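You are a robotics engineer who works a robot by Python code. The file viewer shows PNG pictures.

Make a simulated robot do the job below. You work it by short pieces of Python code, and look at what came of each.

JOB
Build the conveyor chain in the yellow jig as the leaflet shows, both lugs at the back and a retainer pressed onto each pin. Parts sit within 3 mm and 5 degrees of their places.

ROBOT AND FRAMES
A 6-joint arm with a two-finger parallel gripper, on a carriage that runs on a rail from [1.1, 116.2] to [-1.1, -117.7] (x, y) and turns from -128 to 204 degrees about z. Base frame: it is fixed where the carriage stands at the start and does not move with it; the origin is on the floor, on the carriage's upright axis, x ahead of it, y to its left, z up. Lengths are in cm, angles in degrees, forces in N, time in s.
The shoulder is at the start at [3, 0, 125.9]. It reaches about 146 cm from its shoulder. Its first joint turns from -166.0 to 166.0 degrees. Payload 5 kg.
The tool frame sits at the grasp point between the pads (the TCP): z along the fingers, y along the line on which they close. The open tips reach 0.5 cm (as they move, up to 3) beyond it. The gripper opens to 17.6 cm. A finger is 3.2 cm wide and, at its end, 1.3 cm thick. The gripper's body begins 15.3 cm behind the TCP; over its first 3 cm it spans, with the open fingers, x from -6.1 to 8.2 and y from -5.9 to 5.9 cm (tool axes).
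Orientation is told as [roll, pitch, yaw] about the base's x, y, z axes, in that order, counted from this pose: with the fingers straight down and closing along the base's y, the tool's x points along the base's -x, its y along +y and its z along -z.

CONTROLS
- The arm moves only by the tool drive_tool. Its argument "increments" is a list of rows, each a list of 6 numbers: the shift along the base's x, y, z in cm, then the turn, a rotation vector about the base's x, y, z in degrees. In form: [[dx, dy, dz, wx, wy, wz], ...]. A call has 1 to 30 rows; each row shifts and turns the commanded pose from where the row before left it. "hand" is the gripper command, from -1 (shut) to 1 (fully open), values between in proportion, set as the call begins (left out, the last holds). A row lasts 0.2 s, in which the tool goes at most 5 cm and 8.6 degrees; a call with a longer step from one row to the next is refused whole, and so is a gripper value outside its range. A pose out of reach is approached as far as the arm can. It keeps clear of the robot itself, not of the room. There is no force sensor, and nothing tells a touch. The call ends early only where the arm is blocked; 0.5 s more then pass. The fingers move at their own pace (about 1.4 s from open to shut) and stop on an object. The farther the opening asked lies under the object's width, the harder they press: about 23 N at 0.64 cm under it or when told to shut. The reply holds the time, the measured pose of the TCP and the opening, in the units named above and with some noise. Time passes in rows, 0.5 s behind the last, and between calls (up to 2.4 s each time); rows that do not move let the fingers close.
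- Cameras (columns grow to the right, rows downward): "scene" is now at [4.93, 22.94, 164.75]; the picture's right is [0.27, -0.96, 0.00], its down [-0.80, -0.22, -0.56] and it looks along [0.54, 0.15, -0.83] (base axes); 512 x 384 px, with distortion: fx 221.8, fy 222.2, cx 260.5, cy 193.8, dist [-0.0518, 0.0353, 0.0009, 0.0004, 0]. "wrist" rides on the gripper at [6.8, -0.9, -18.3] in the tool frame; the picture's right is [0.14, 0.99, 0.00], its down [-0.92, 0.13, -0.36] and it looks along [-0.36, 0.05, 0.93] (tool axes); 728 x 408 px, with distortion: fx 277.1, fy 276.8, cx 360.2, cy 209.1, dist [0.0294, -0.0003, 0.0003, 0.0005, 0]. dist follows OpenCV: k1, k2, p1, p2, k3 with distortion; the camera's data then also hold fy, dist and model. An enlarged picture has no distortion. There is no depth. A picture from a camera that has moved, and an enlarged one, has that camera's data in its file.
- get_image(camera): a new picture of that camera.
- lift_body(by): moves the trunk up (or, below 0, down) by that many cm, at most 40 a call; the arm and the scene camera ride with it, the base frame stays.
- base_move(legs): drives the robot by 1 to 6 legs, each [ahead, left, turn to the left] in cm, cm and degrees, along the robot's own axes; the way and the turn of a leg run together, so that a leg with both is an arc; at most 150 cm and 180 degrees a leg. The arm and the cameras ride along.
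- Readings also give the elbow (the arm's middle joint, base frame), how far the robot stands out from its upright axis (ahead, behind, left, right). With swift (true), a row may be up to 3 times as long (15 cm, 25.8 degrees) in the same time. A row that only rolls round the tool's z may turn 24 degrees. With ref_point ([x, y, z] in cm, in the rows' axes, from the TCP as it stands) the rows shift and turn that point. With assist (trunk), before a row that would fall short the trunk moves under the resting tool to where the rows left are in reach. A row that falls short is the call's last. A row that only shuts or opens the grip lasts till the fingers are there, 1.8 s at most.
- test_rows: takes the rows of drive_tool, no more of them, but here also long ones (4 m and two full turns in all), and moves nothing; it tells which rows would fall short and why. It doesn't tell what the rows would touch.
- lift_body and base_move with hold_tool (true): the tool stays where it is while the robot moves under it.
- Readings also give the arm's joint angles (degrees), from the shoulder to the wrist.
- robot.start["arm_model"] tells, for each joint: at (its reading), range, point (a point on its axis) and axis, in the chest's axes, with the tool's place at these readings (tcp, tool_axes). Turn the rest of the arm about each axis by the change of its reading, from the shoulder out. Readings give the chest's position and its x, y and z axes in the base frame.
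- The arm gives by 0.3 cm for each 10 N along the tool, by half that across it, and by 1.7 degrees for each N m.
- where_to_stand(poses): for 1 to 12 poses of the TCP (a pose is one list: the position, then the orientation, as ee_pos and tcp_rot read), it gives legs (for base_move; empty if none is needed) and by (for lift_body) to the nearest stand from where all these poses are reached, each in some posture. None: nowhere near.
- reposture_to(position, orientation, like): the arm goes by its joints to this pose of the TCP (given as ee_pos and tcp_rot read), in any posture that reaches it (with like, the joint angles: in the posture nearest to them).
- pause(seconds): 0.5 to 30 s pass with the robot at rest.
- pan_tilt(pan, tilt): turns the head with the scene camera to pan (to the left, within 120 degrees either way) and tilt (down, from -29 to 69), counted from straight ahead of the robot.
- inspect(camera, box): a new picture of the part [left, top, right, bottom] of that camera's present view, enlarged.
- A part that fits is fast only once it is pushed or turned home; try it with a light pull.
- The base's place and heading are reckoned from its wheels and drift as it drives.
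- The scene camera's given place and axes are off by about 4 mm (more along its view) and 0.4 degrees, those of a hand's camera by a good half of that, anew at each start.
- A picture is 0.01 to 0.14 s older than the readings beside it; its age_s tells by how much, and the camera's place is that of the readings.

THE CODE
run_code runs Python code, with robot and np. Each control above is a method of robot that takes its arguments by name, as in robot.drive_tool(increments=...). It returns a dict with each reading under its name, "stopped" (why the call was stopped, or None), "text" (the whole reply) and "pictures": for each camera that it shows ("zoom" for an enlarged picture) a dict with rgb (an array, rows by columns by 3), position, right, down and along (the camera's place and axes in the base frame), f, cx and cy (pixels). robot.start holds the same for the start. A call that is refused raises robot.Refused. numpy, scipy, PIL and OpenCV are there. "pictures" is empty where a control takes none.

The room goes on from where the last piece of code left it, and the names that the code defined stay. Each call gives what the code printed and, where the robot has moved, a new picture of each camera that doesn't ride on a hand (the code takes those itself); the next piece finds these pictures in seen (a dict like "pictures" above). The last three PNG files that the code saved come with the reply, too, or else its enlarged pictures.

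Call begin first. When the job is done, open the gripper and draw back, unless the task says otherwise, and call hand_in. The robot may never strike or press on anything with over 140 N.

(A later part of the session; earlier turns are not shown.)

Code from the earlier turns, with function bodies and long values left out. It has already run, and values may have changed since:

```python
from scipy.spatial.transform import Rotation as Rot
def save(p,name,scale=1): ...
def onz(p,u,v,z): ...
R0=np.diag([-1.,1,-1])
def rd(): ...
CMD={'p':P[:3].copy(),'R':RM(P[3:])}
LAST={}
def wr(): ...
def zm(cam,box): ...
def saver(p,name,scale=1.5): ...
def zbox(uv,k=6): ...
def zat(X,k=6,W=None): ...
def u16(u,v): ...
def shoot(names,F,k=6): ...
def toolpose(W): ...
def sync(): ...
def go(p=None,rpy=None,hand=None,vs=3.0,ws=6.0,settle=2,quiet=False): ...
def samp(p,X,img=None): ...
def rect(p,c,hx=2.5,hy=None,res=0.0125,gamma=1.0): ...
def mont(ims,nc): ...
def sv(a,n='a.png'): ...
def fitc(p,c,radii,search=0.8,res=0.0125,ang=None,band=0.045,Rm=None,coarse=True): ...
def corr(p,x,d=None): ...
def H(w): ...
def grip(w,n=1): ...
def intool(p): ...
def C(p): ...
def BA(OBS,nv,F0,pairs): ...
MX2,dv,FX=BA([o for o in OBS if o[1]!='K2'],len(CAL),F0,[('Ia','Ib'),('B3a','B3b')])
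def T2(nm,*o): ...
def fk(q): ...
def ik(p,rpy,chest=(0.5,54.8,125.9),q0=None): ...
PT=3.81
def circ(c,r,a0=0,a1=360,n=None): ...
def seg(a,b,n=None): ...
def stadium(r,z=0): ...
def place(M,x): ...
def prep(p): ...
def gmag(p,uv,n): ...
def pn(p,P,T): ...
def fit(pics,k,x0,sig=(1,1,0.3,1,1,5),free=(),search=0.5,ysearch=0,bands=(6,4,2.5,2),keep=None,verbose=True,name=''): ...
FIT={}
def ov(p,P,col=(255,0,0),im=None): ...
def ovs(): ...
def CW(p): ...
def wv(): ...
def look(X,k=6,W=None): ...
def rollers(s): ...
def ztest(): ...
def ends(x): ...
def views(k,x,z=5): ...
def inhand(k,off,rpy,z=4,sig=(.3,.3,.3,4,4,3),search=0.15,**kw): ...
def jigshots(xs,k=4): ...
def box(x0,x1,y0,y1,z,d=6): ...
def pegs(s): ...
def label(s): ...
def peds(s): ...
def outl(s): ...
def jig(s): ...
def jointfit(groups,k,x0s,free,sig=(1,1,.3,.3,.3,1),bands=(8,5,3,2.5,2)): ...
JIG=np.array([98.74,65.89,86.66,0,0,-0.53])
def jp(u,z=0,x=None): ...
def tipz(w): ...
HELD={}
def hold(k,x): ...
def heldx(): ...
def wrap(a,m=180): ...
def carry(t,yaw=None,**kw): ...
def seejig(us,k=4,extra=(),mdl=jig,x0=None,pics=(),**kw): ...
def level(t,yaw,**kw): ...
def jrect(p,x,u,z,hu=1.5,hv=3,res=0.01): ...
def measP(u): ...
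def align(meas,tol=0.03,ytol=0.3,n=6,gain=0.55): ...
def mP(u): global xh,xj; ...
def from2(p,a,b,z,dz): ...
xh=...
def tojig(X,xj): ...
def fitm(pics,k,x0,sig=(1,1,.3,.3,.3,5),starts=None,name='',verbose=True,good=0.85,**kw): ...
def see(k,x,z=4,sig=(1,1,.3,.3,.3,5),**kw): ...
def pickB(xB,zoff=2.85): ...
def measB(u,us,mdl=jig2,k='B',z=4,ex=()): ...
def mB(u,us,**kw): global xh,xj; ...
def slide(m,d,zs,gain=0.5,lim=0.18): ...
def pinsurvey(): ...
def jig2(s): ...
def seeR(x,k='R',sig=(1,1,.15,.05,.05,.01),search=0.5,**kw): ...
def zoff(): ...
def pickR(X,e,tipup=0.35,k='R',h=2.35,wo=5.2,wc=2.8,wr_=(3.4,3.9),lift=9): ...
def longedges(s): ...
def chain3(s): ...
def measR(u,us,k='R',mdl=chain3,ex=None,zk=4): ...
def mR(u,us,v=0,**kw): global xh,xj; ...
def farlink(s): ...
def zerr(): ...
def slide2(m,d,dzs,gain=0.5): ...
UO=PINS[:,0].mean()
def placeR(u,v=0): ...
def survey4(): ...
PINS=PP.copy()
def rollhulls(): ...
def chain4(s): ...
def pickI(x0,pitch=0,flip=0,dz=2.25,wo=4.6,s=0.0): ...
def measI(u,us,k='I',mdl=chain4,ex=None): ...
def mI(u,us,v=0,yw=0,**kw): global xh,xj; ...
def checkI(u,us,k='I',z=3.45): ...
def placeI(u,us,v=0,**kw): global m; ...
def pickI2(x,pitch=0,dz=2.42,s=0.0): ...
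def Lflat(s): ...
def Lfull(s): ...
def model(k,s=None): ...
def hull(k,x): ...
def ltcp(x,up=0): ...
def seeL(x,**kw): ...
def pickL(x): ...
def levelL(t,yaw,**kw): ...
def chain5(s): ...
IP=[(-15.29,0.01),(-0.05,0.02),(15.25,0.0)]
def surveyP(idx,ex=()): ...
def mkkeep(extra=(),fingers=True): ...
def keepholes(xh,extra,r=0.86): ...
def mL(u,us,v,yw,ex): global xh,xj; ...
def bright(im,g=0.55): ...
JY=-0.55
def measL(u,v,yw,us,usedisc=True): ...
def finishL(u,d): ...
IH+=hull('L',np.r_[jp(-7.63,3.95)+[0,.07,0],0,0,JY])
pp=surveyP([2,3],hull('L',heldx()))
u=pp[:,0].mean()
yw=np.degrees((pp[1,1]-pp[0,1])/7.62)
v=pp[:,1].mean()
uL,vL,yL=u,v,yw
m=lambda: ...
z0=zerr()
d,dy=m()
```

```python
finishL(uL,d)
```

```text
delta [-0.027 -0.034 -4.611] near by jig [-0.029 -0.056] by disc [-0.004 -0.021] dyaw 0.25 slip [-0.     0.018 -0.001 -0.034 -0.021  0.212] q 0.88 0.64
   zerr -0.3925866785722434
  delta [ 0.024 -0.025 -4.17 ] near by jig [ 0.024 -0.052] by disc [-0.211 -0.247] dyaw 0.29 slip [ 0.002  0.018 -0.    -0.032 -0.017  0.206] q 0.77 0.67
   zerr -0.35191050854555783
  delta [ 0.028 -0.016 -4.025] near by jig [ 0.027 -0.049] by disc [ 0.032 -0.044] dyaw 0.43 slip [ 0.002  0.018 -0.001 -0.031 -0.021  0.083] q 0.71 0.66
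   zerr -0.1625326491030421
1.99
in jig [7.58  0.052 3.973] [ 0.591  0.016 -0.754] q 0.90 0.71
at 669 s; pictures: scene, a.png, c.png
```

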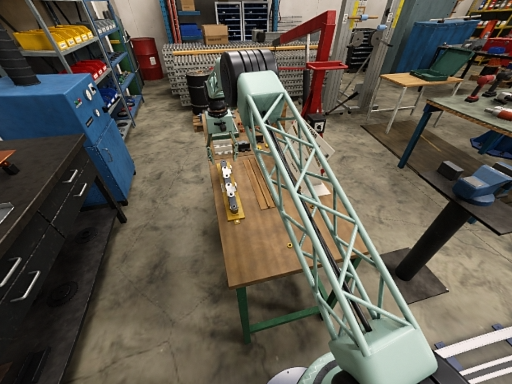

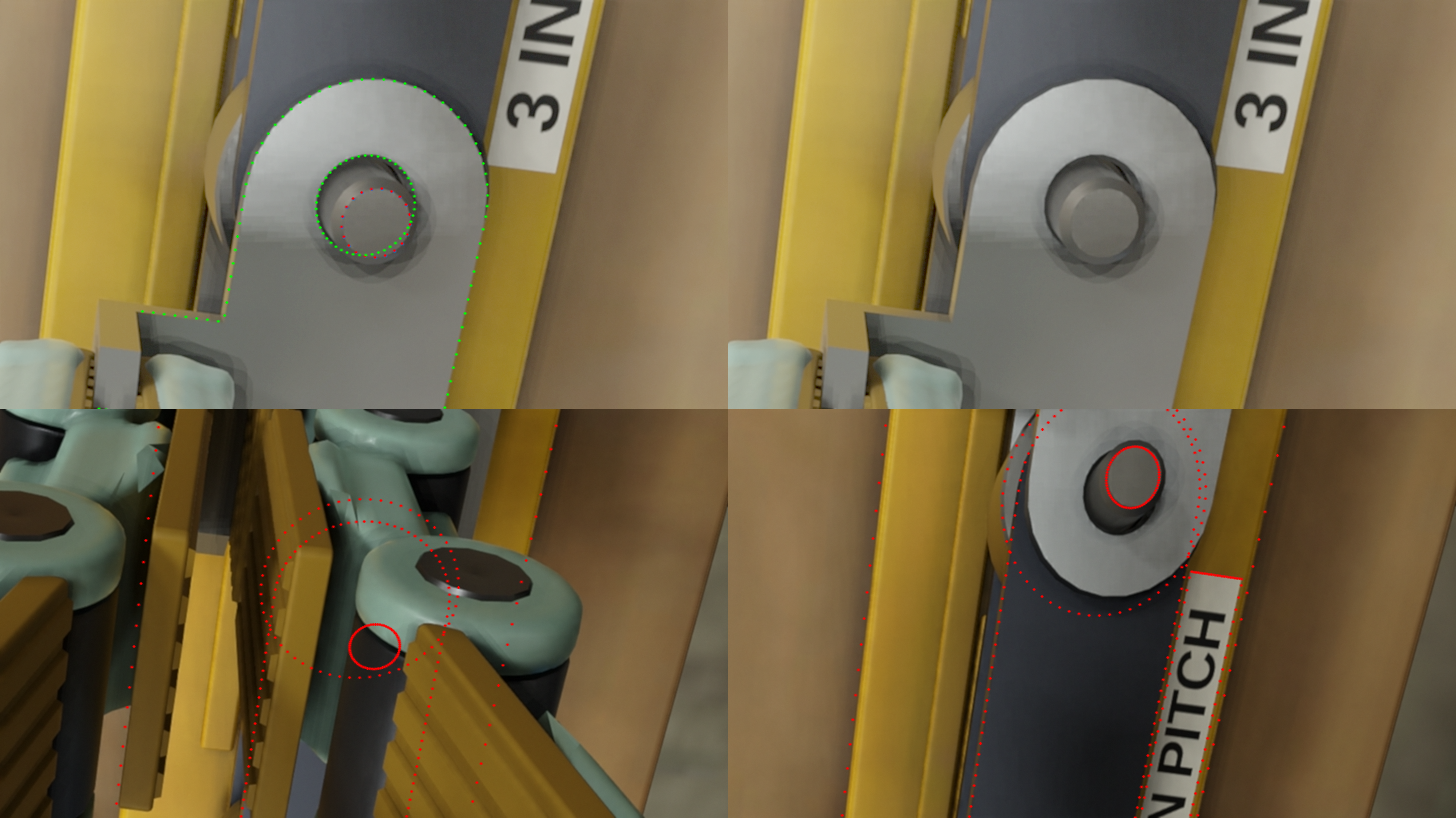

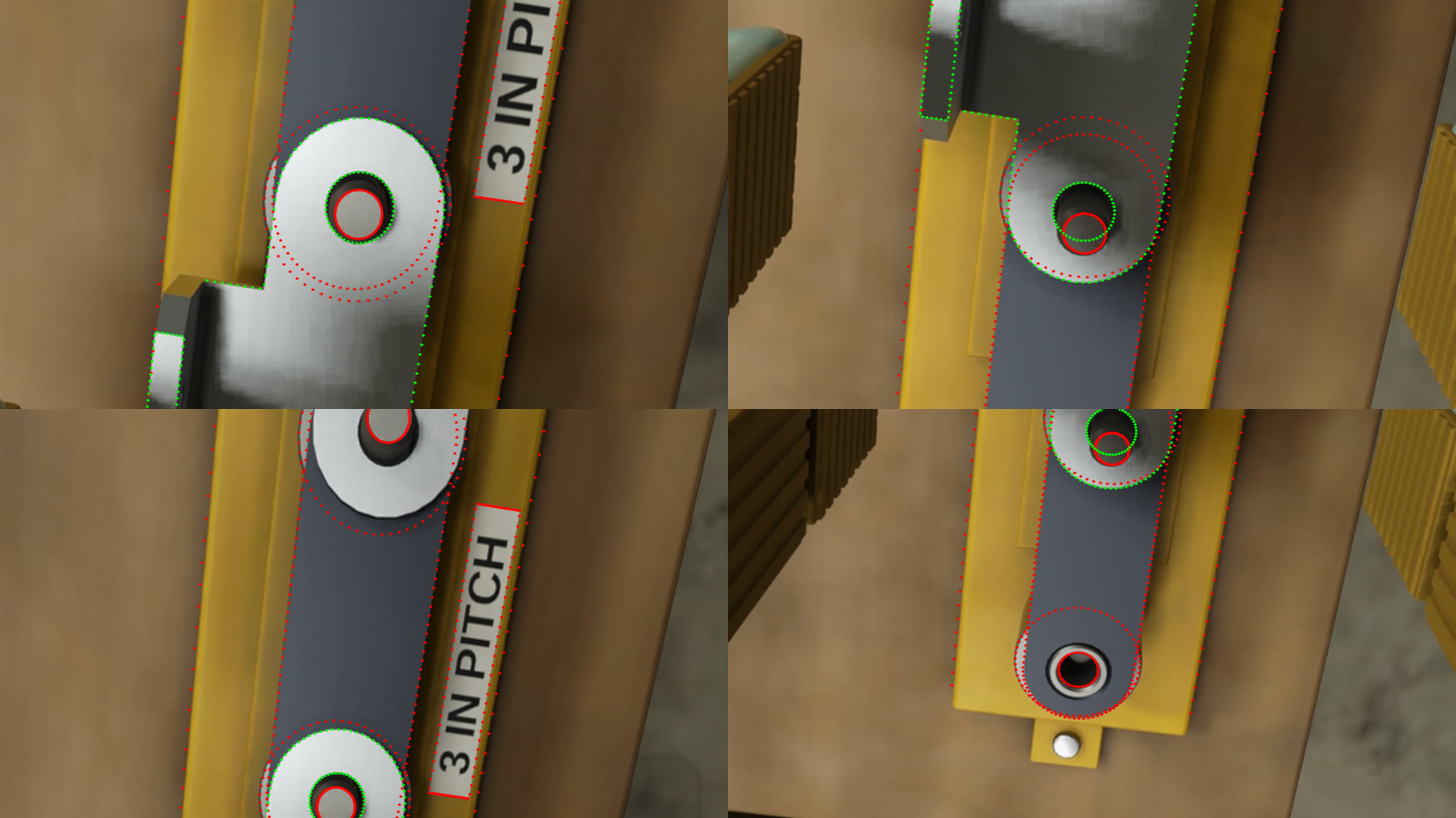

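```python
IH+=hull('L',np.r_[jp(7.58,3.96)+[0,.05,0],0,0,JY-0.5])
go([98.6,65.8,101],[0,0,-90.5],hand=1,settle=4)
PINS=surveyP([0,1,2,3])
W=wv(); pics=[look(jp(u,4),5,W) for u in(-11,-4,4,11)]+[look(jp(0)+[0,2,0],4,W)]
xj=fit(pics,chain5,JIG,sig=(1,1,.3,.05,.1,.5),search=0.4,keep=mkkeep(rollhulls()+IH),bands=(8,5,3,2),name='jig')
LP=[]
for u in(-7.62,7.6):
    x=fitm(pics[:4],'L',np.r_[jp(u,3.96,xj),0,0,JY],sig=(.3,.3,.2,.5,.5,2),search=0.2,keep=mkkeep()); LP.append(np.r_[tojig(x[:3],xj),0,0,x[5]-xj[5]])
print(np.array(LP))
go([70,48,116],[0,0,-90],hand=H(8),settle=2)
r=robot.lift_body(by=-11); r=rd(); pc=toolpose(wr())[0]; print(r['ee_pos'],r['tcp_rot'],pc,r['chest position'],CMD['p'])
CMD['p']=(np.array(r['ee_pos'])+pc)/2
go([66,30,101],[0,0,-90],settle=4)
W=wv(); save(W,'b.png',1.6); WK=W
```

```text
t 672.8 cmd [ 98.6  65.8 101. ] err [-0.05  0.23 -0.33] rot [0.1, 0.0, -90.7] grip 17.55 j5 54.8
jig [98.671 65.594 86.99   0.015 -0.099 -0.481] inl 0.64 rms 0.42 
0 [-11.457   0.064   5.22 ] was [-11.448   0.036   5.22 ] 0.7083333333333334
1 [-3.833  0.076  5.22 ] was [-3.845  0.043  5.22 ] 1.0
2 [3.794 0.067 5.22 ] was [3.794 0.065 5.22 ] 0.9791666666666666
3 [11.402  0.028  5.22 ] was [11.414  0.051  5.22 ] 0.6875
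jig [98.672 65.594 86.988  0.033 -0.098 -0.476] inl 0.78 rms 0.36 
L [91.005 65.756 90.98   0.481 -0.122 -0.394] q 0.88
L [106.249  65.565  90.975   0.505   0.137  -1.318] q 0.90
[[-7.662  0.101  4.005  0.     0.     0.082]
 [ 7.583  0.037  3.974  0.     0.    -0.843]]
t 676.1 cmd [ 70.  48. 116.] err [-0.2   0.4  -0.16] rot [0.2, -0.3, -90.1] grip 7.96 j5 44.6
[69.81, 48.29, 104.91] [0.0, -0.2, -90.1] [ 69.828  48.292 104.773] [0.63, 54.9, 110.99] [ 70.  48. 116.]
t 680.7 cmd [ 66.  30. 101.] err [ 0.05 -0.14  0.12] rot [-0.1, -0.1, -90.1] grip 7.96 j5 40.7
at 681 s; pictures: scene, a.png, b.png
```

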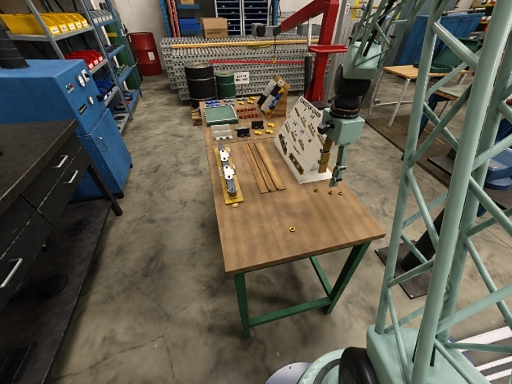

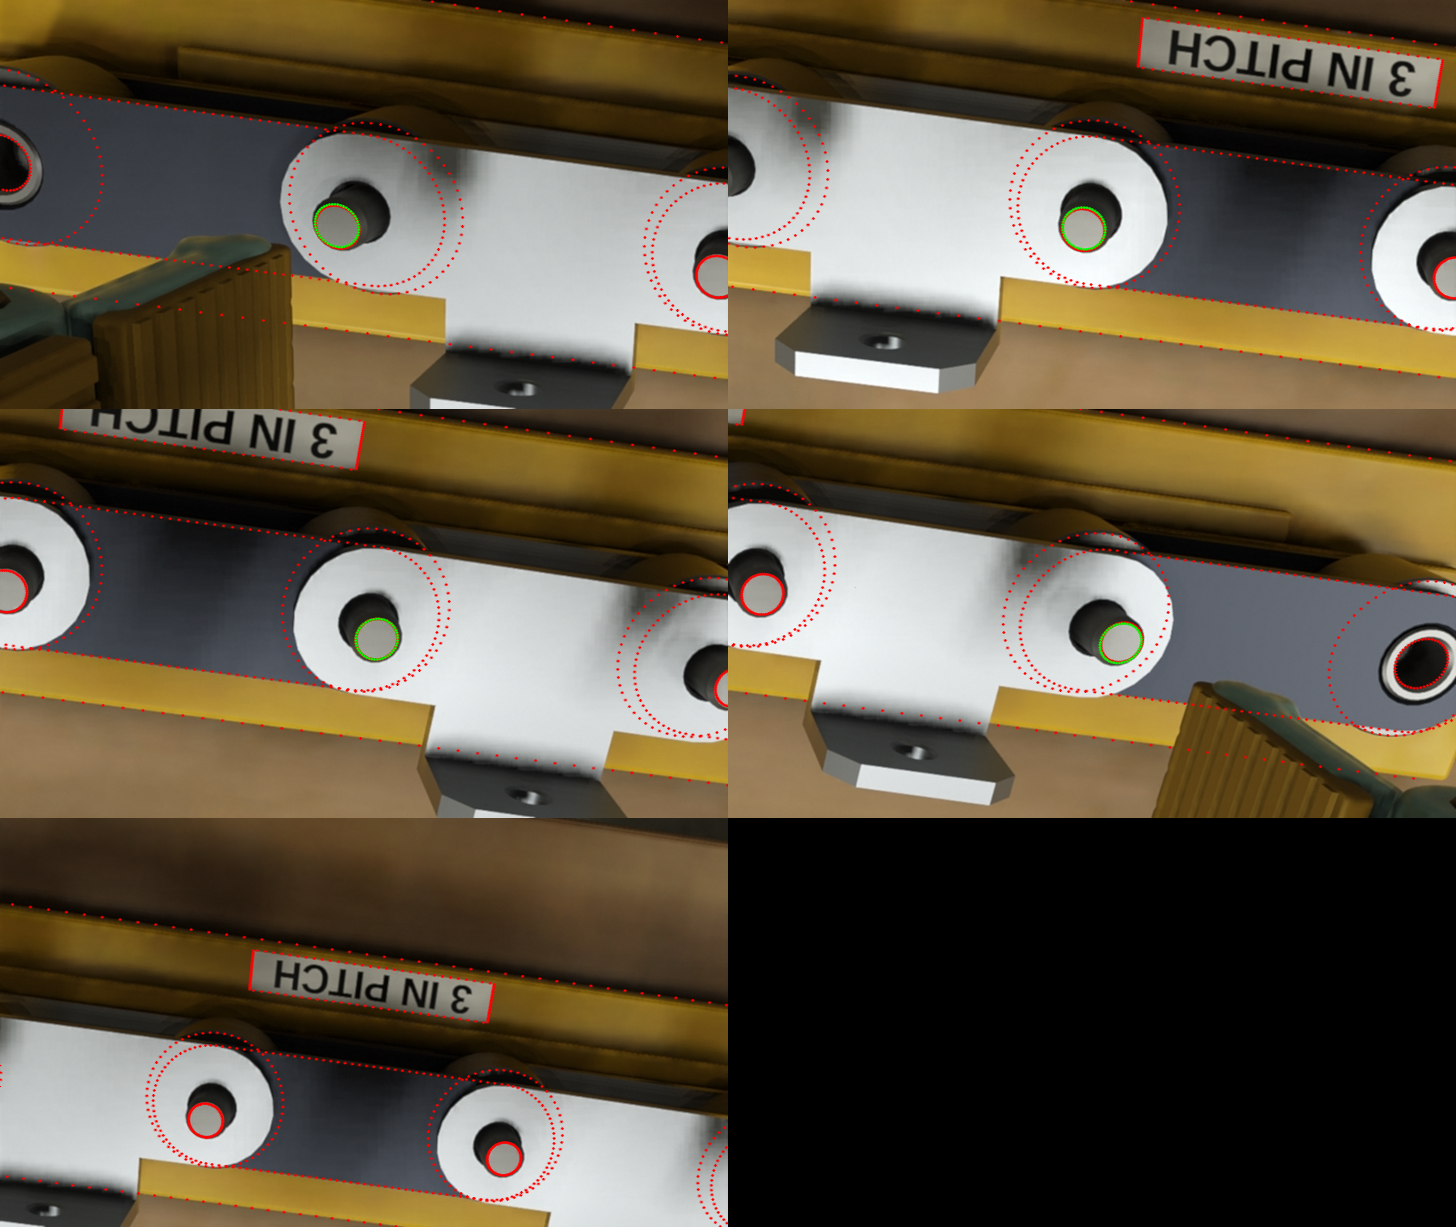

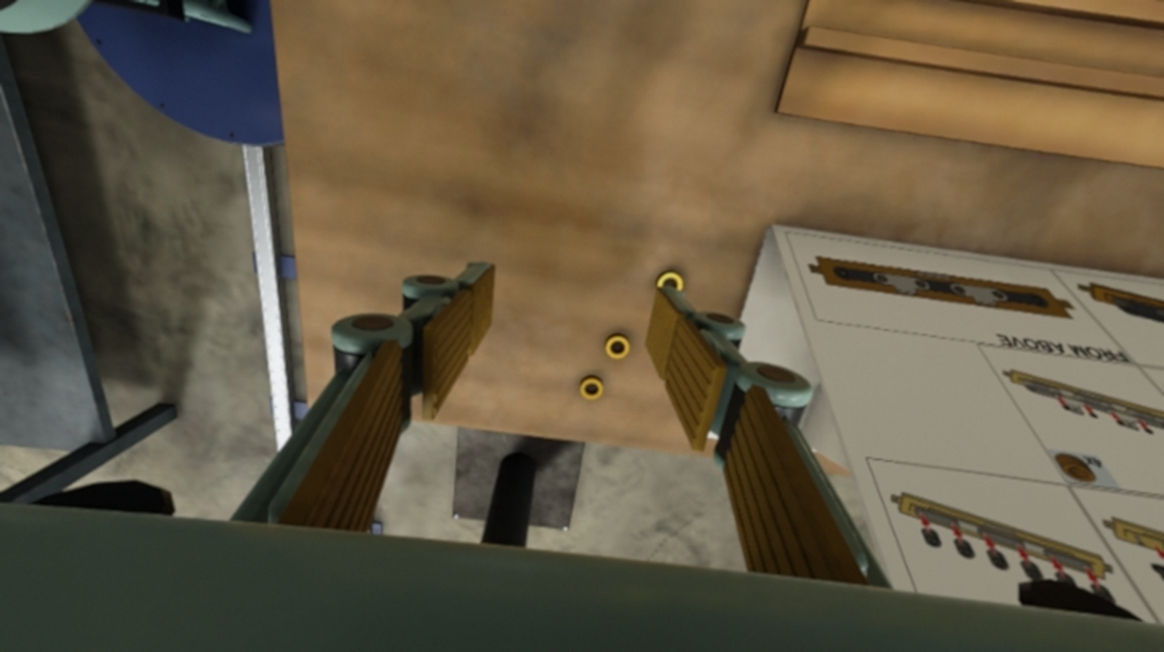

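```python
KS=[onz(WK,*u16(*uv),85.98) for uv in[(617,346),(591,387),(670,283)]]+[FX['K1']]; print(np.array(KS))
JIG[:2]=[98.62,65.9]
LH=sum([hull('L',np.r_[jp(x[0],3.97)+[0,x[1],0],0,0,JY+x[5]]) for x in LP],[])
def chain6(s):
    Ms=[label(s)]
    for x in LP:
        P,T=place(model('L')[np.r_[0:152]],np.r_[x[:2],3.98,0,0,x[5]]); Ms.append(np.c_[P,T])
    for (u,v),(a,b) in zip(IP,[(-PT,1.5),(-2,2),(-1.5,PT)]):
        for y in(-s['ri'],s['ri']): Ms.append(seg([u+a,v+y,3.46],[u+b,v+y,3.46],20))
    for u in(-19.05,19.05): Ms+=[circ([u+UO*(u<0),0,0.5+s['hbi']],s['bi'],n=48)]
    for P in PINS: Ms.append(circ([P[0],P[1],5.22],s['pt'],n=72))
    return np.vstack(Ms)
KH=[]
def mK(i):
    u,v=PINS[i][:2]; us=[u-7,u+7]+([0] if abs(u)>9 else [])
    return mR(u,us,v,k='K',mdl=chain6,ex=KH)
def pickK(X): pickR(X,[0,0,-90],tipup=0.1,k='K',h=0.89,wo=3.3,wc=1.0,wr_=(1.6,2.2),lift=10)
pickK(KS[0])
def overK(i):
    global m
    u,v=PINS[i][:2]
    go([70,50,101],vs=2.5,settle=0,quiet=True)
    carry(jp(-20,11),vs=2.5,settle=0,quiet=True); carry(jp(u,10)+[0,v,0],vs=2.5,settle=0,quiet=True); carry(jp(u,6.9)+[0,v,0],vs=1,settle=4)
    m=mK(i); return m()
d,_=overK(3)
```

```text
[[70.522 23.19  85.98 ]
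 [68.962 19.12  85.98 ]
 [73.709 29.03  85.98 ]
 [55.419 47.465 85.979]]
K [70.641 22.739 86.086  0.001  0.    -0.   ] q 0.94
t 684.7 cmd [70.641 22.739 88.09 ] err [-0.051  0.081 -0.11 ] rot [-0.2, 0.0, -90.0] grip 3.31 j5 33.4
K [70.644 22.826 86.059  0.001  0.     0.   ] q 0.98
grip 1.99
K [70.673 22.82  87.559  0.012  0.004  0.   ] q 0.67
in hand [0.081 0.031 2.031]
t 698.1 cmd [109.99   65.742  95.591] err [0.2   0.108 0.069] rot [-0.1, 0.0, -90.1] grip 1.99 j5 77.1
  delta [-0.094 -0.223 -6.836] slip [ 0.003 -0.01 ] q 0.57 0.85 jig [98.529 65.711 86.705  0.009 -0.098 -0.607]
at 698 s; pictures: scene, b.png, a.png
```

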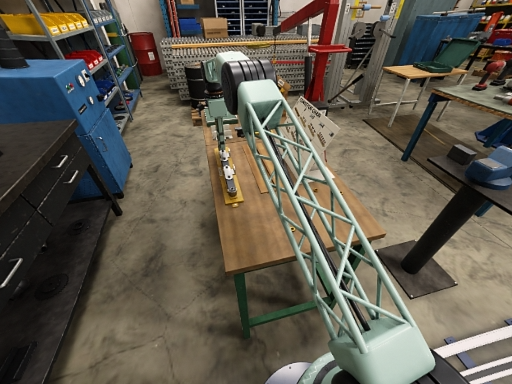

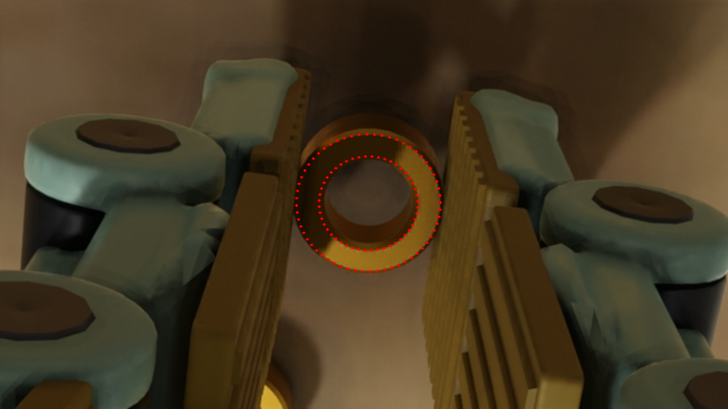

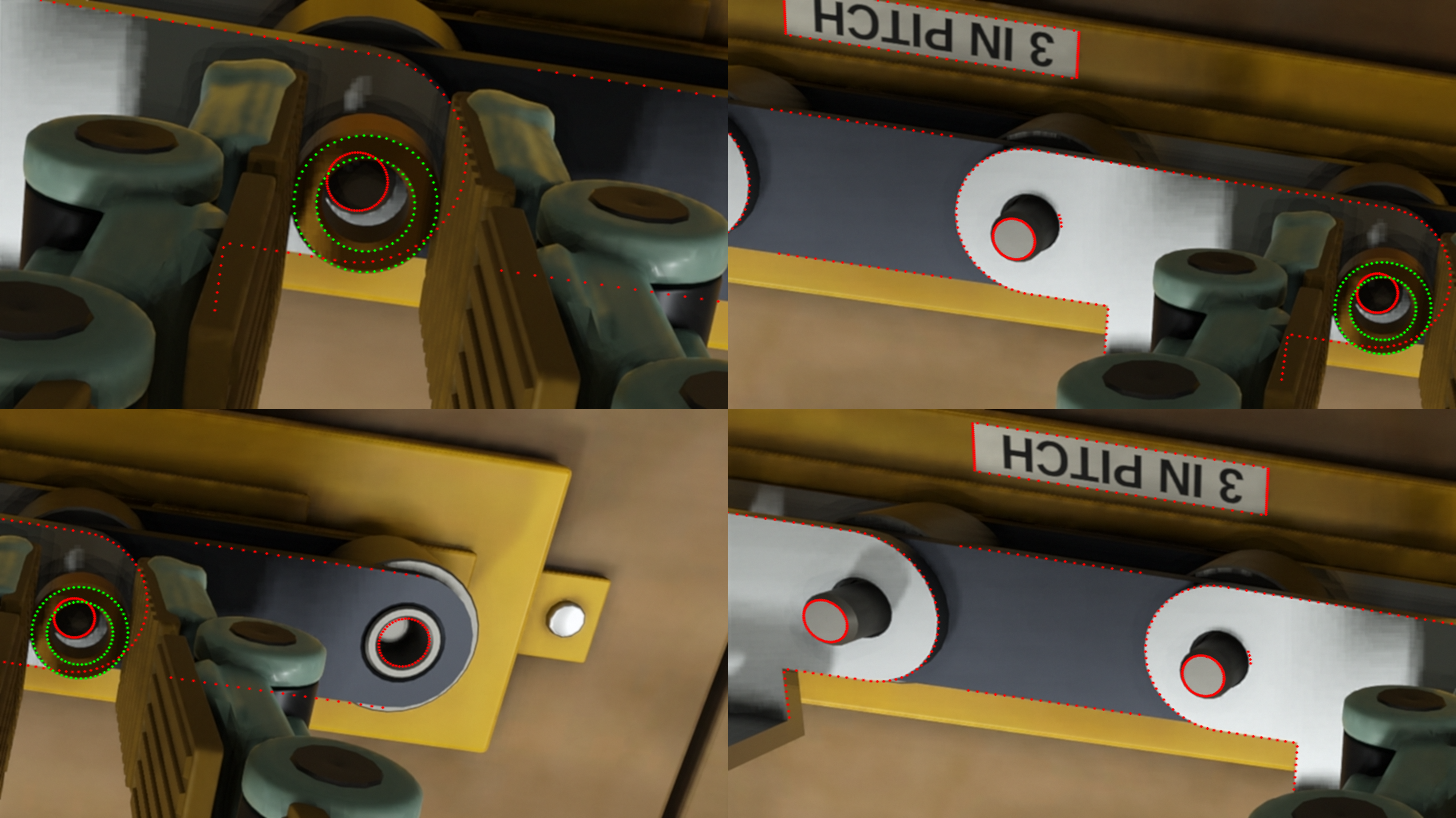

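```python
JIG[:2]=[98.55,65.75]
go(CMD['p']+[-0.07,-0.15,d[2]+6.35],settle=3,quiet=True)
d,_=align(m,tol=0.04,n=8,gain=0.7)
def pressK(steps,zref=None,flim=0.5):
    global d
    zj0=xj[2] if zref is None else zref
    for dz in steps:
        go(CMD['p']+[0,0,-dz],vs=0.15,settle=3,quiet=True); d,_=m()
        give=zj0-xj[2]; print('    ring top (if no slip) %.2f  give %.2f  (~%.0f N) ee %s grip %.2f'%(-d[2],give,give/0.03,LAST['r']['ee_pos'],LAST['r']['grip_width']))
        if give>flim or np.abs(xh[:2]-heldx()[:2]).max()>0.08: break
    return zj0
if np.abs(d[:2]).max()<0.07: zj0=pressK([0.4,0.25,0.25],flim=0.3)
```

```text
delta [ 0.049 -0.007 -6.276] slip [-0.004 -0.009] q 0.57 0.85 jig [98.595 65.756 86.779 -0.009 -0.095 -0.502]
  moved [0.034 0.015] 0
  delta [ 0.049 -0.006 -6.273] slip [-0.004 -0.008] q 0.56 0.86 jig [98.629 65.773 86.785 -0.014 -0.085 -0.499]
  moved [0.034 0.016] 0
  delta [ 0.018 -0.096 -6.267] slip [ 0.004 -0.012] q 0.55 0.85 jig [98.641 65.71  86.787 -0.002 -0.104 -0.578]
  moved [ 0.    -0.048] 0
  delta [ 0.014 -0.096 -6.267] slip [ 0.007 -0.013] q 0.54 0.86 jig [98.64  65.66  86.784 -0.011 -0.115 -0.57 ]
  moved [ 0.    -0.047] 0
  delta [-0.057  0.029 -6.261] slip [ 0.003 -0.014] q 0.56 0.87 jig [98.565 65.724 86.797 -0.    -0.08  -0.507]
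  moved [-0.04  0.04] 0
  delta [ 0.045 -0.011 -6.259] slip [-0.006 -0.009] q 0.53 0.85 jig [98.619 65.735 86.792 -0.032 -0.116 -0.536]
  moved [0.032 0.   ] 0
  delta [ 0.044 -0.012 -6.258] slip [-0.003 -0.009] q 0.58 0.84 jig [98.651 65.735 86.795 -0.03  -0.102 -0.542]
  moved [0.031 0.   ] 0
  delta [ 0.044 -0.012 -6.257] slip [-0.005 -0.008] q 0.52 0.85 jig [98.681 65.734 86.794 -0.027 -0.115 -0.534]
not converged
  delta [-0.068 -0.029 -5.877] slip [-0.001 -0.007] q 0.66 0.85 jig [98.573 65.72  86.781  0.013 -0.077 -0.539]
    ring top (if no slip) 5.88  give 0.01  (~0 N) ee [110.2, 65.71, 94.69] grip 1.99
  delta [ 0.006 -0.034 -5.659] slip [-0.001 -0.007] q 0.63 0.85 jig [98.647 65.715 86.752  0.003 -0.066 -0.538]
    ring top (if no slip) 5.66  give 0.04  (~1 N) ee [110.09, 65.72, 94.38] grip 1.99
  delta [ 0.009 -0.036 -5.418] slip [-0.002 -0.012] q 0.56 0.81 jig [98.648 65.703 86.739 -0.028 -0.087 -0.516]
    ring top (if no slip) 5.42  give 0.06  (~2 N) ee [109.98, 65.69, 94.24] grip 1.99
at 709 s; pictures: scene, a.png
```

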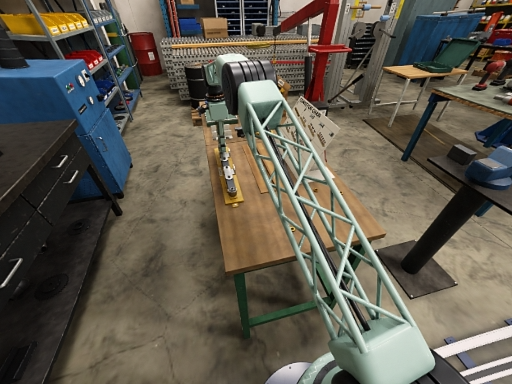

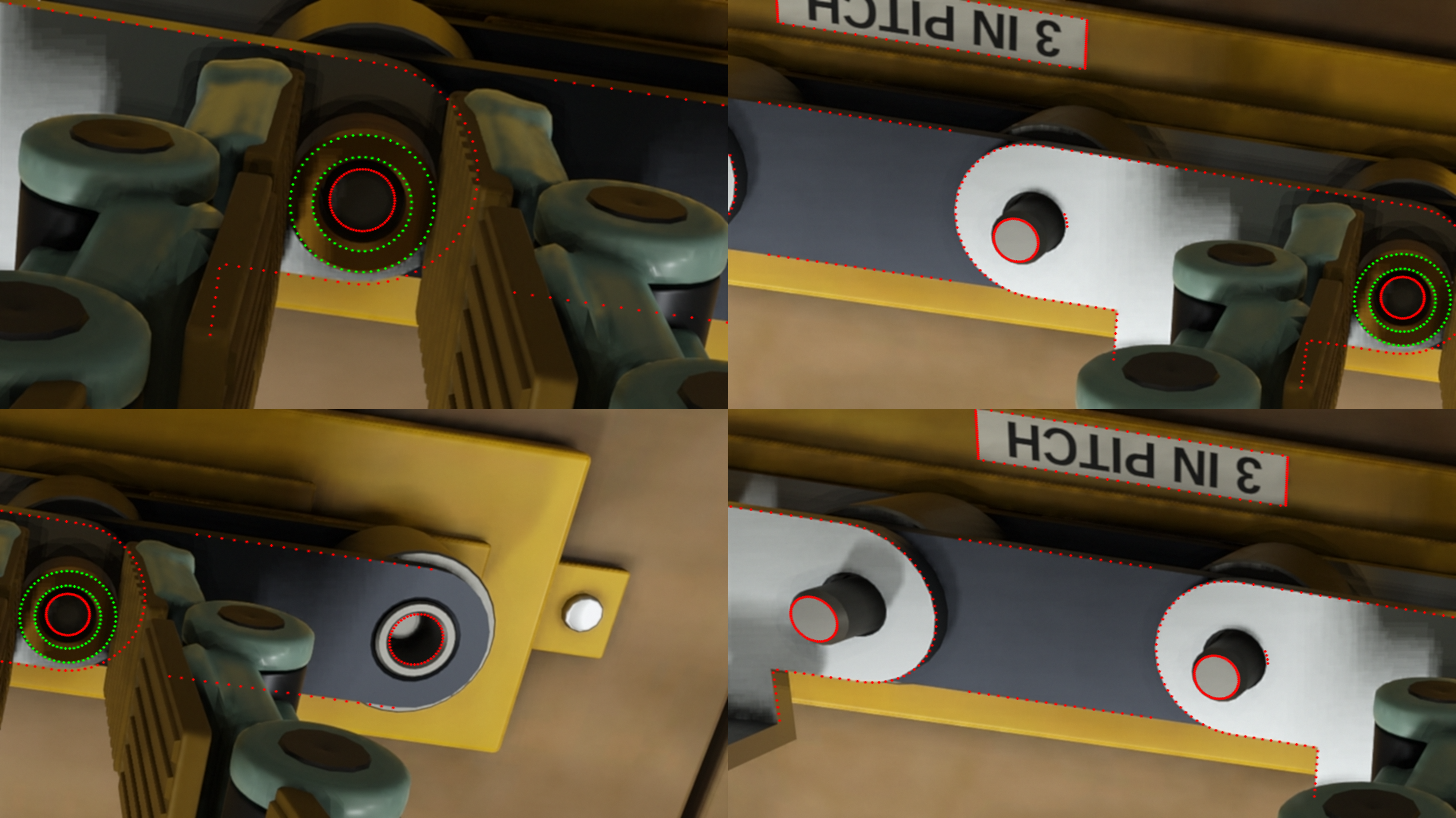

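```python
print(CMD['p'],CMD['e'],zj0)
p=wr()
sv(p['rgb'],'a.png')
```

```text
[110.011  65.568  94.205] [  0.   0. -90.] 86.79393307955772
at 709 s; pictures: a.png
```

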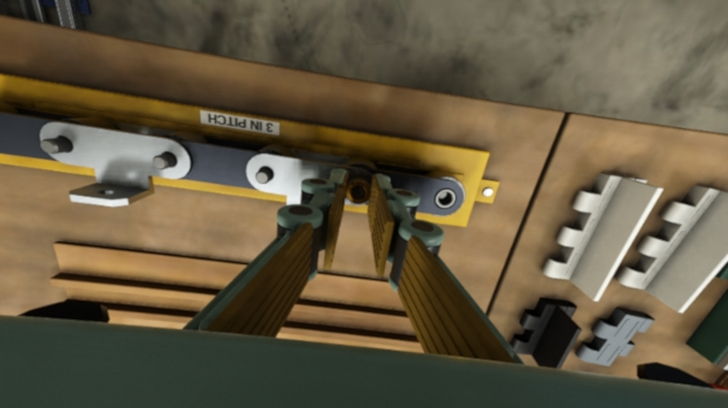

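```python
pressK([0.25,0.2,0.2],zref=zj0,flim=0.6)
```

```text
  delta [ 0.011 -0.029 -5.144] slip [ 0.002 -0.002] q 0.63 0.82 jig [98.655 65.741 86.764  0.036 -0.08  -0.621]
    ring top (if no slip) 5.14  give 0.03  (~1 N) ee [109.95, 65.68, 93.95] grip 1.99
  delta [ 0.014 -0.036 -5.002] slip [ 0.002 -0.002] q 0.69 0.82 jig [98.658 65.707 86.709  0.008 -0.067 -0.487]
    ring top (if no slip) 5.00  give 0.09  (~3 N) ee [110.09, 65.62, 93.78] grip 1.99
  delta [ 0.023 -0.044 -4.838] slip [0.002 0.007] q 0.64 0.79 jig [98.666 65.726 86.679 -0.019 -0.033 -0.576]
    ring top (if no slip) 4.84  give 0.12  (~4 N) ee [110.01, 65.56, 93.67] grip 1.99
at 712 s; pictures: scene, a.png
```

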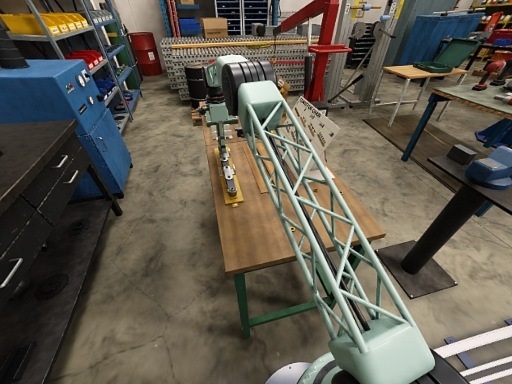

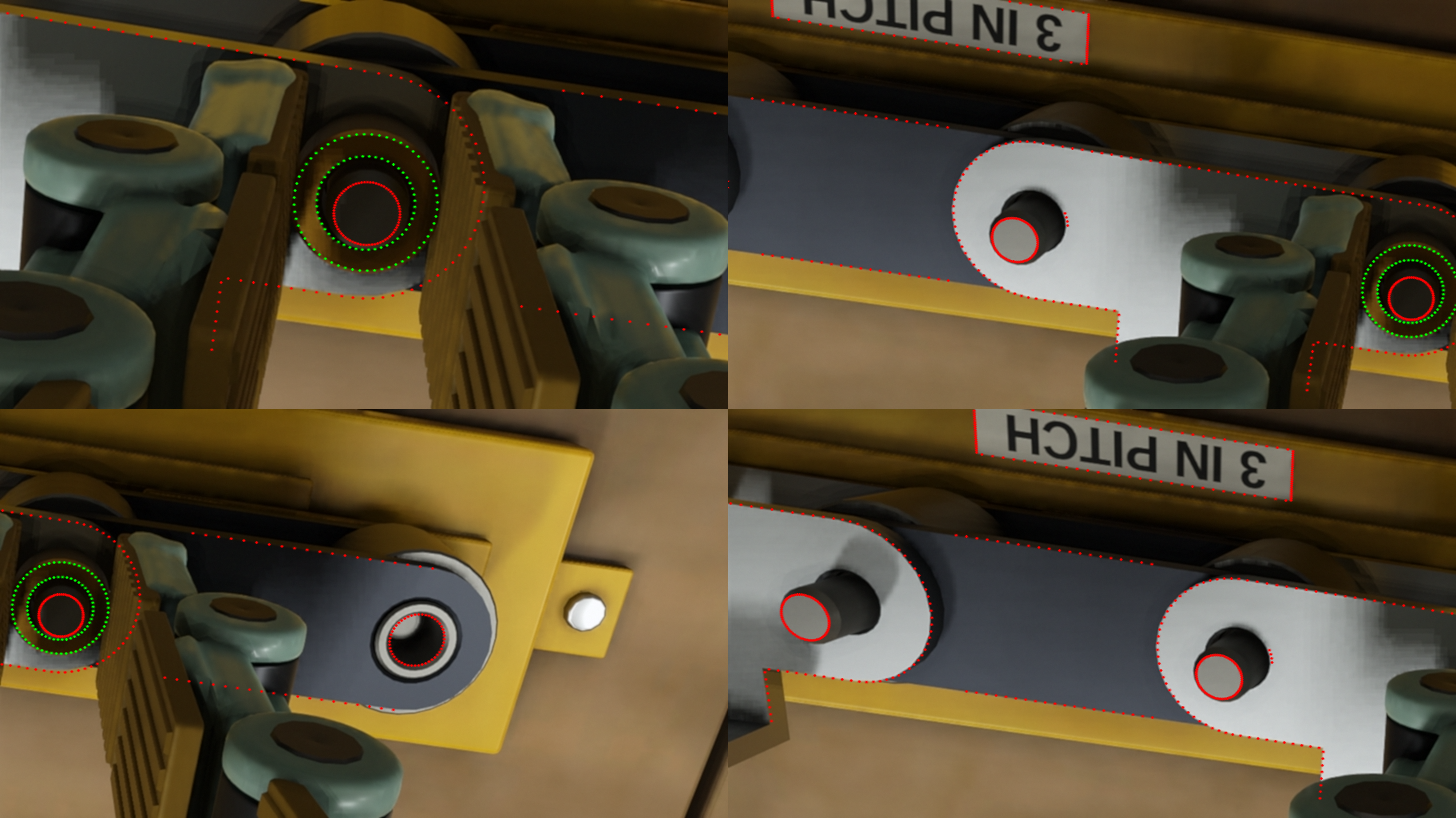

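```python
pressK([0.15,0.2,0.2,0.2],zref=zj0,flim=0.7)
sv(bright(zm('wrist',[300,140,420,230])['rgb']),'b.png')
```

```text
delta [-0.     0.003 -4.927] slip [ 0.007 -0.002] q 0.67 0.79 jig [98.648 65.757 86.435 -0.008 -0.059 -0.539]
    ring top (if no slip) 4.93  give 0.36  (~12 N) ee [109.96, 65.58, 93.61] grip 1.99
  delta [-0.001  0.004 -4.921] slip [ 0.008 -0.002] q 0.72 0.77 jig [98.648 65.759 86.243 -0.003 -0.048 -0.546]
    ring top (if no slip) 4.92  give 0.55  (~18 N) ee [109.96, 65.58, 93.6] grip 1.99
  delta [-0.01   0.035 -4.799] slip [ 0.006 -0.042] q 0.70 0.76 jig [98.638 65.76  86.179 -0.056  0.02  -0.595]
    ring top (if no slip) 4.80  give 0.62  (~21 N) ee [109.99, 65.6, 93.61] grip 1.99
  delta [ 0.001  0.089 -4.654] slip [ 0.006 -0.088] q 0.55 0.78 jig [98.649 65.755 86.105 -0.005 -0.076 -0.533]
    ring top (if no slip) 4.65  give 0.69  (~23 N) ee [110.03, 65.62, 93.32] grip 1.99
at 716 s; pictures: scene, a.png, b.png
```

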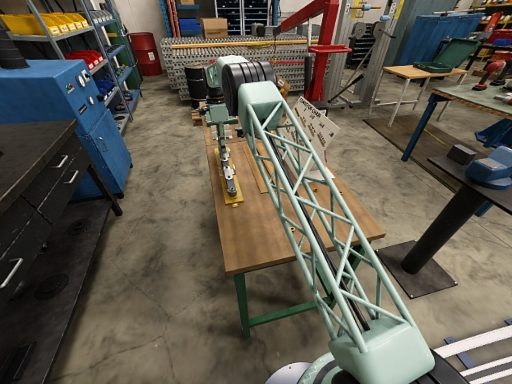

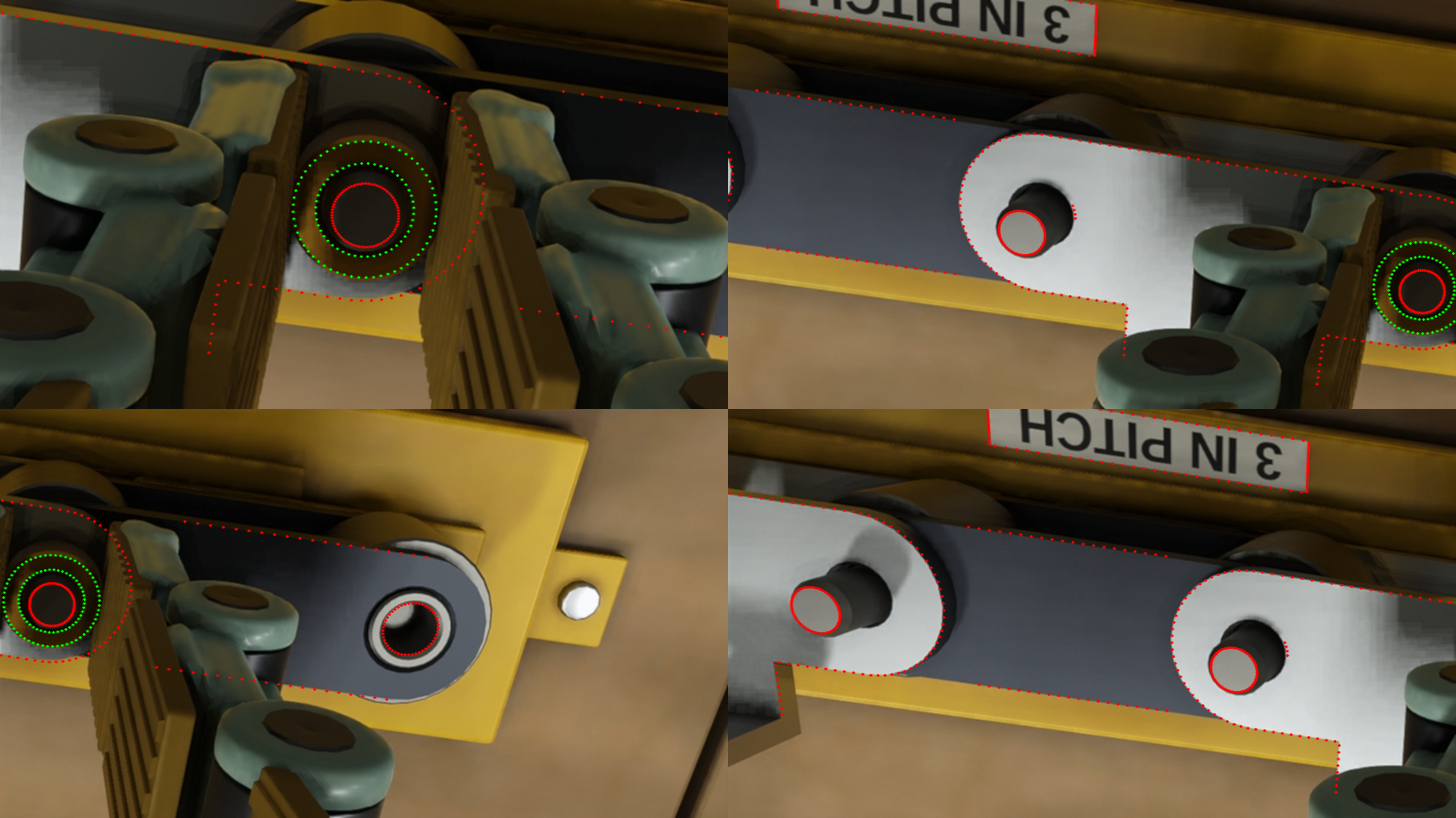

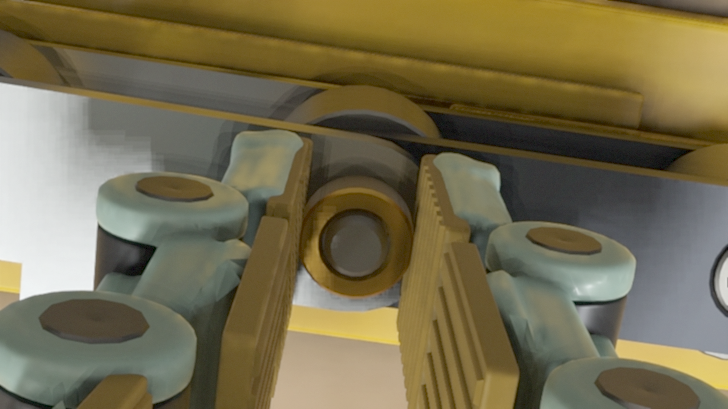

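```python
for dz in [0.55,0.2,0.15,0.1]:
    go(CMD['p']+[0,0,dz],vs=0.2,settle=3,quiet=True); d,_=m()
    give=zj0-xj[2]; print('    ring top (if no slip) %.2f  give %.2f  (~%.0f N) ee %s grip %.2f'%(-d[2],give,give/0.03,LAST['r']['ee_pos'],LAST['r']['grip_width']))
sv(bright(zm('wrist',[300,140,420,230])['rgb']),'b.png')
```

```text
delta [ 0.001  0.087 -4.658] slip [ 0.005 -0.089] q 0.62 0.78 jig [98.648 65.752 86.649 -0.005 -0.085 -0.53 ]
    ring top (if no slip) 4.66  give 0.14  (~5 N) ee [110.03, 65.62, 93.32] grip 1.99
  delta [ 0.006  0.088 -4.653] slip [ 0.01 -0.09] q 0.59 0.78 jig [98.658 65.75  86.846 -0.008 -0.125 -0.518]
    ring top (if no slip) 4.65  give -0.05  (~-2 N) ee [110.02, 65.63, 93.33] grip 1.99
  delta [ 0.004  0.088 -4.656] slip [ 0.004 -0.091] q 0.59 0.79 jig [98.649 65.747 86.991 -0.004 -0.133 -0.511]
    ring top (if no slip) 4.66  give -0.20  (~-7 N) ee [110.03, 65.63, 93.33] grip 1.99
  delta [ 0.005  0.086 -4.657] slip [ 0.002 -0.091] q 0.60 0.79 jig [98.648 65.747 87.089 -0.015 -0.143 -0.521]
    ring top (if no slip) 4.66  give -0.30  (~-10 N) ee [110.03, 65.63, 93.33] grip 1.99
at 720 s; pictures: scene, a.png, b.png
```

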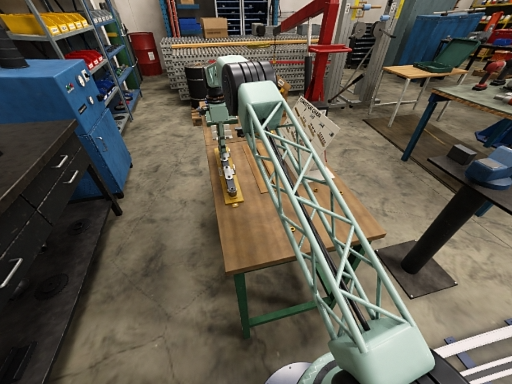

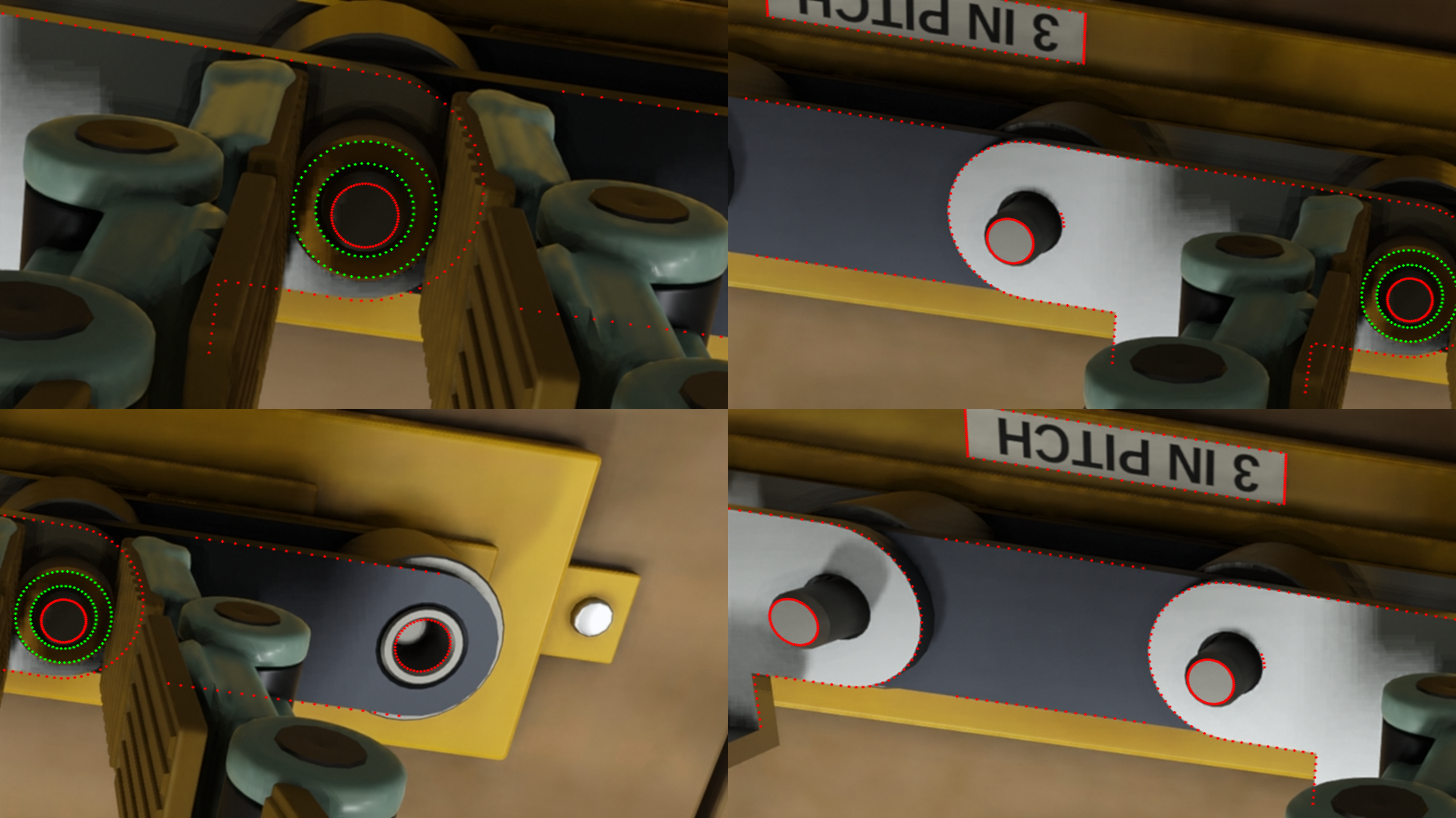

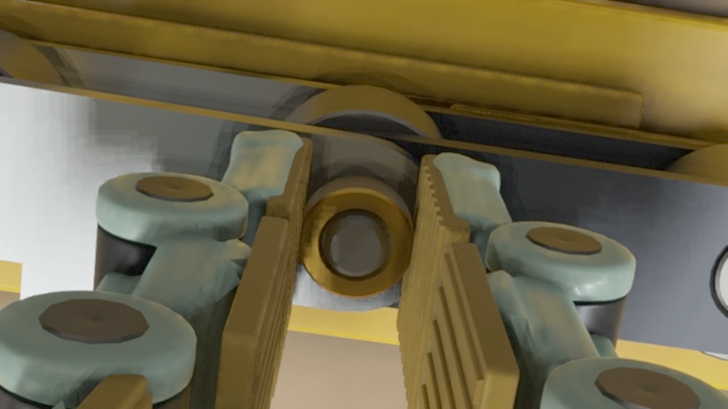

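```python
go(CMD['p']+[0,0,-0.33],vs=0.2,settle=3,quiet=True)
print(grip(3.2,3))
go(CMD['p']+[0,0,1.5],vs=0.75,settle=3,quiet=True)
sv(bright(zm('wrist',[300,130,420,220])['rgb']),'b.png')
go(CMD['p']+[0,0,6],vs=2,settle=3)
```

```text
3.15
t 724.8 cmd [110.011  65.568 100.975] err [-0.031  0.042  0.045] rot [-0.1, 0.1, -90.0] grip 3.18 j5 82.0
at 725 s; pictures: scene, b.png
```

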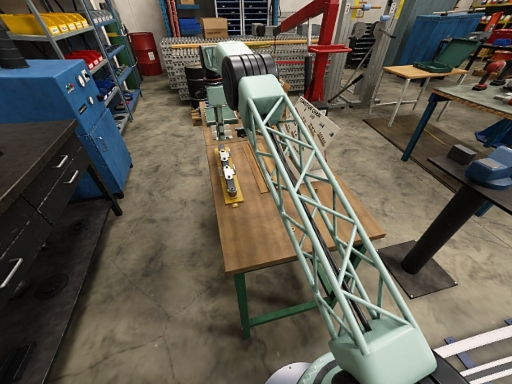

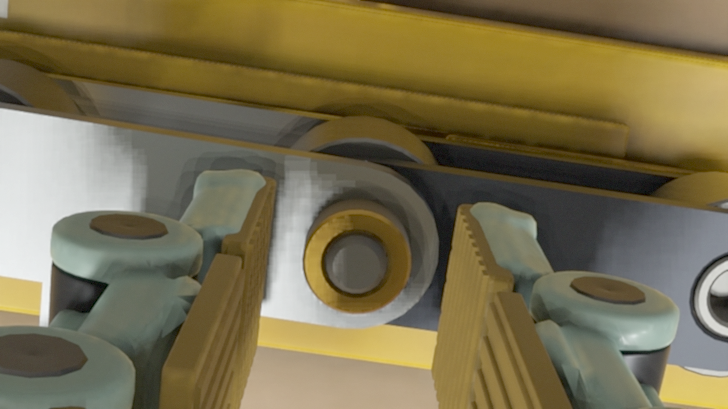

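```python
go([90,65.8,99],hand=1,vs=2.5,settle=3)
W=wv()
a=look(jp(11.4,4.5),12,W); b=look(jp(11.4,4.5),6,W)
sv(mont([bright(a['rgb']),bright(b['rgb'])],2),'b.png')
```

```text
t 727.3 cmd [90.  65.8 99. ] err [0.03 0.19 0.11] rot [0.0, 0.0, -89.9] grip 17.61 j5 53.8
at 727 s; pictures: scene, b.png
```

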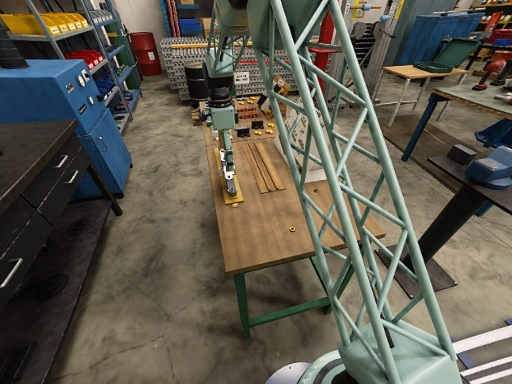

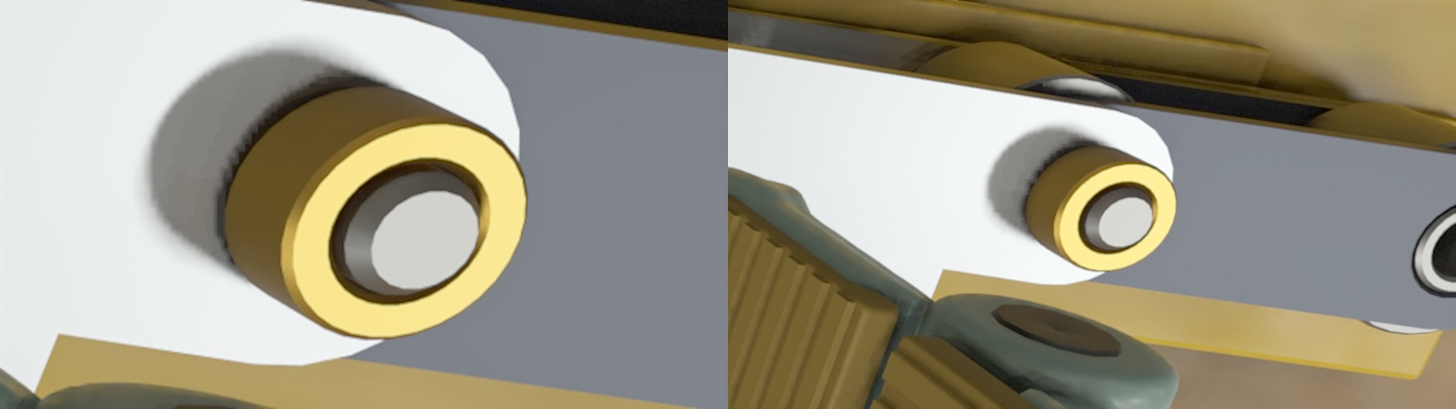

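```python
def ringz(i,W=None):
    W=W or wv(); u,v=PINS[i][:2]
    a=look(jp(u,4.8),10,W)
    xp=fit([a],'pin',np.r_[jp(u,5.22)+[0,v,0],0,0,0],sig=(.3,.3,.002,.1,.1,.01),search=0.3,bands=(10,6,4,2.5),verbose=False,keep=mkkeep()); q=FIT['q']; Pp=FIT['last'][1]
    xk=fit([a],'K',np.r_[xp[:2],xp[2]-0.3,0,0,0],sig=(.3,.3,.002,.1,.1,.01),search=0.3,bands=(10,6,4,2.5),verbose=False,keep=mkkeep())
    c=np.array(a['position']) if 'position' in a else None
    ray=(xk[:3]-c); h=ray[:2]; t=((xp[:2]-xk[:2])@h)/(h@h); X=xk[:3]+t*ray
    print('pin',i,'ring top %.3f'%(5.22+X[2]-xp[2]),'lateral',X[:2]-xp[:2],'q %.2f %.2f'%(q,FIT['q']),'view angle %.0f'%np.degrees(np.arctan2(np.linalg.norm(h),-ray[2])))
    return ov(a,Pp,(0,255,0),ovs()[0])
print(a.keys())
sv(ringz(3),'b.png')
```

```text
dict_keys(['position', 'right', 'down', 'along', 'f', 'cx', 'cy', 'age_s', 'rgb'])
pin 3 ring top 5.019 lateral [0.    0.001] q 1.00 0.97 view angle 40
at 727 s; pictures: b.png
```

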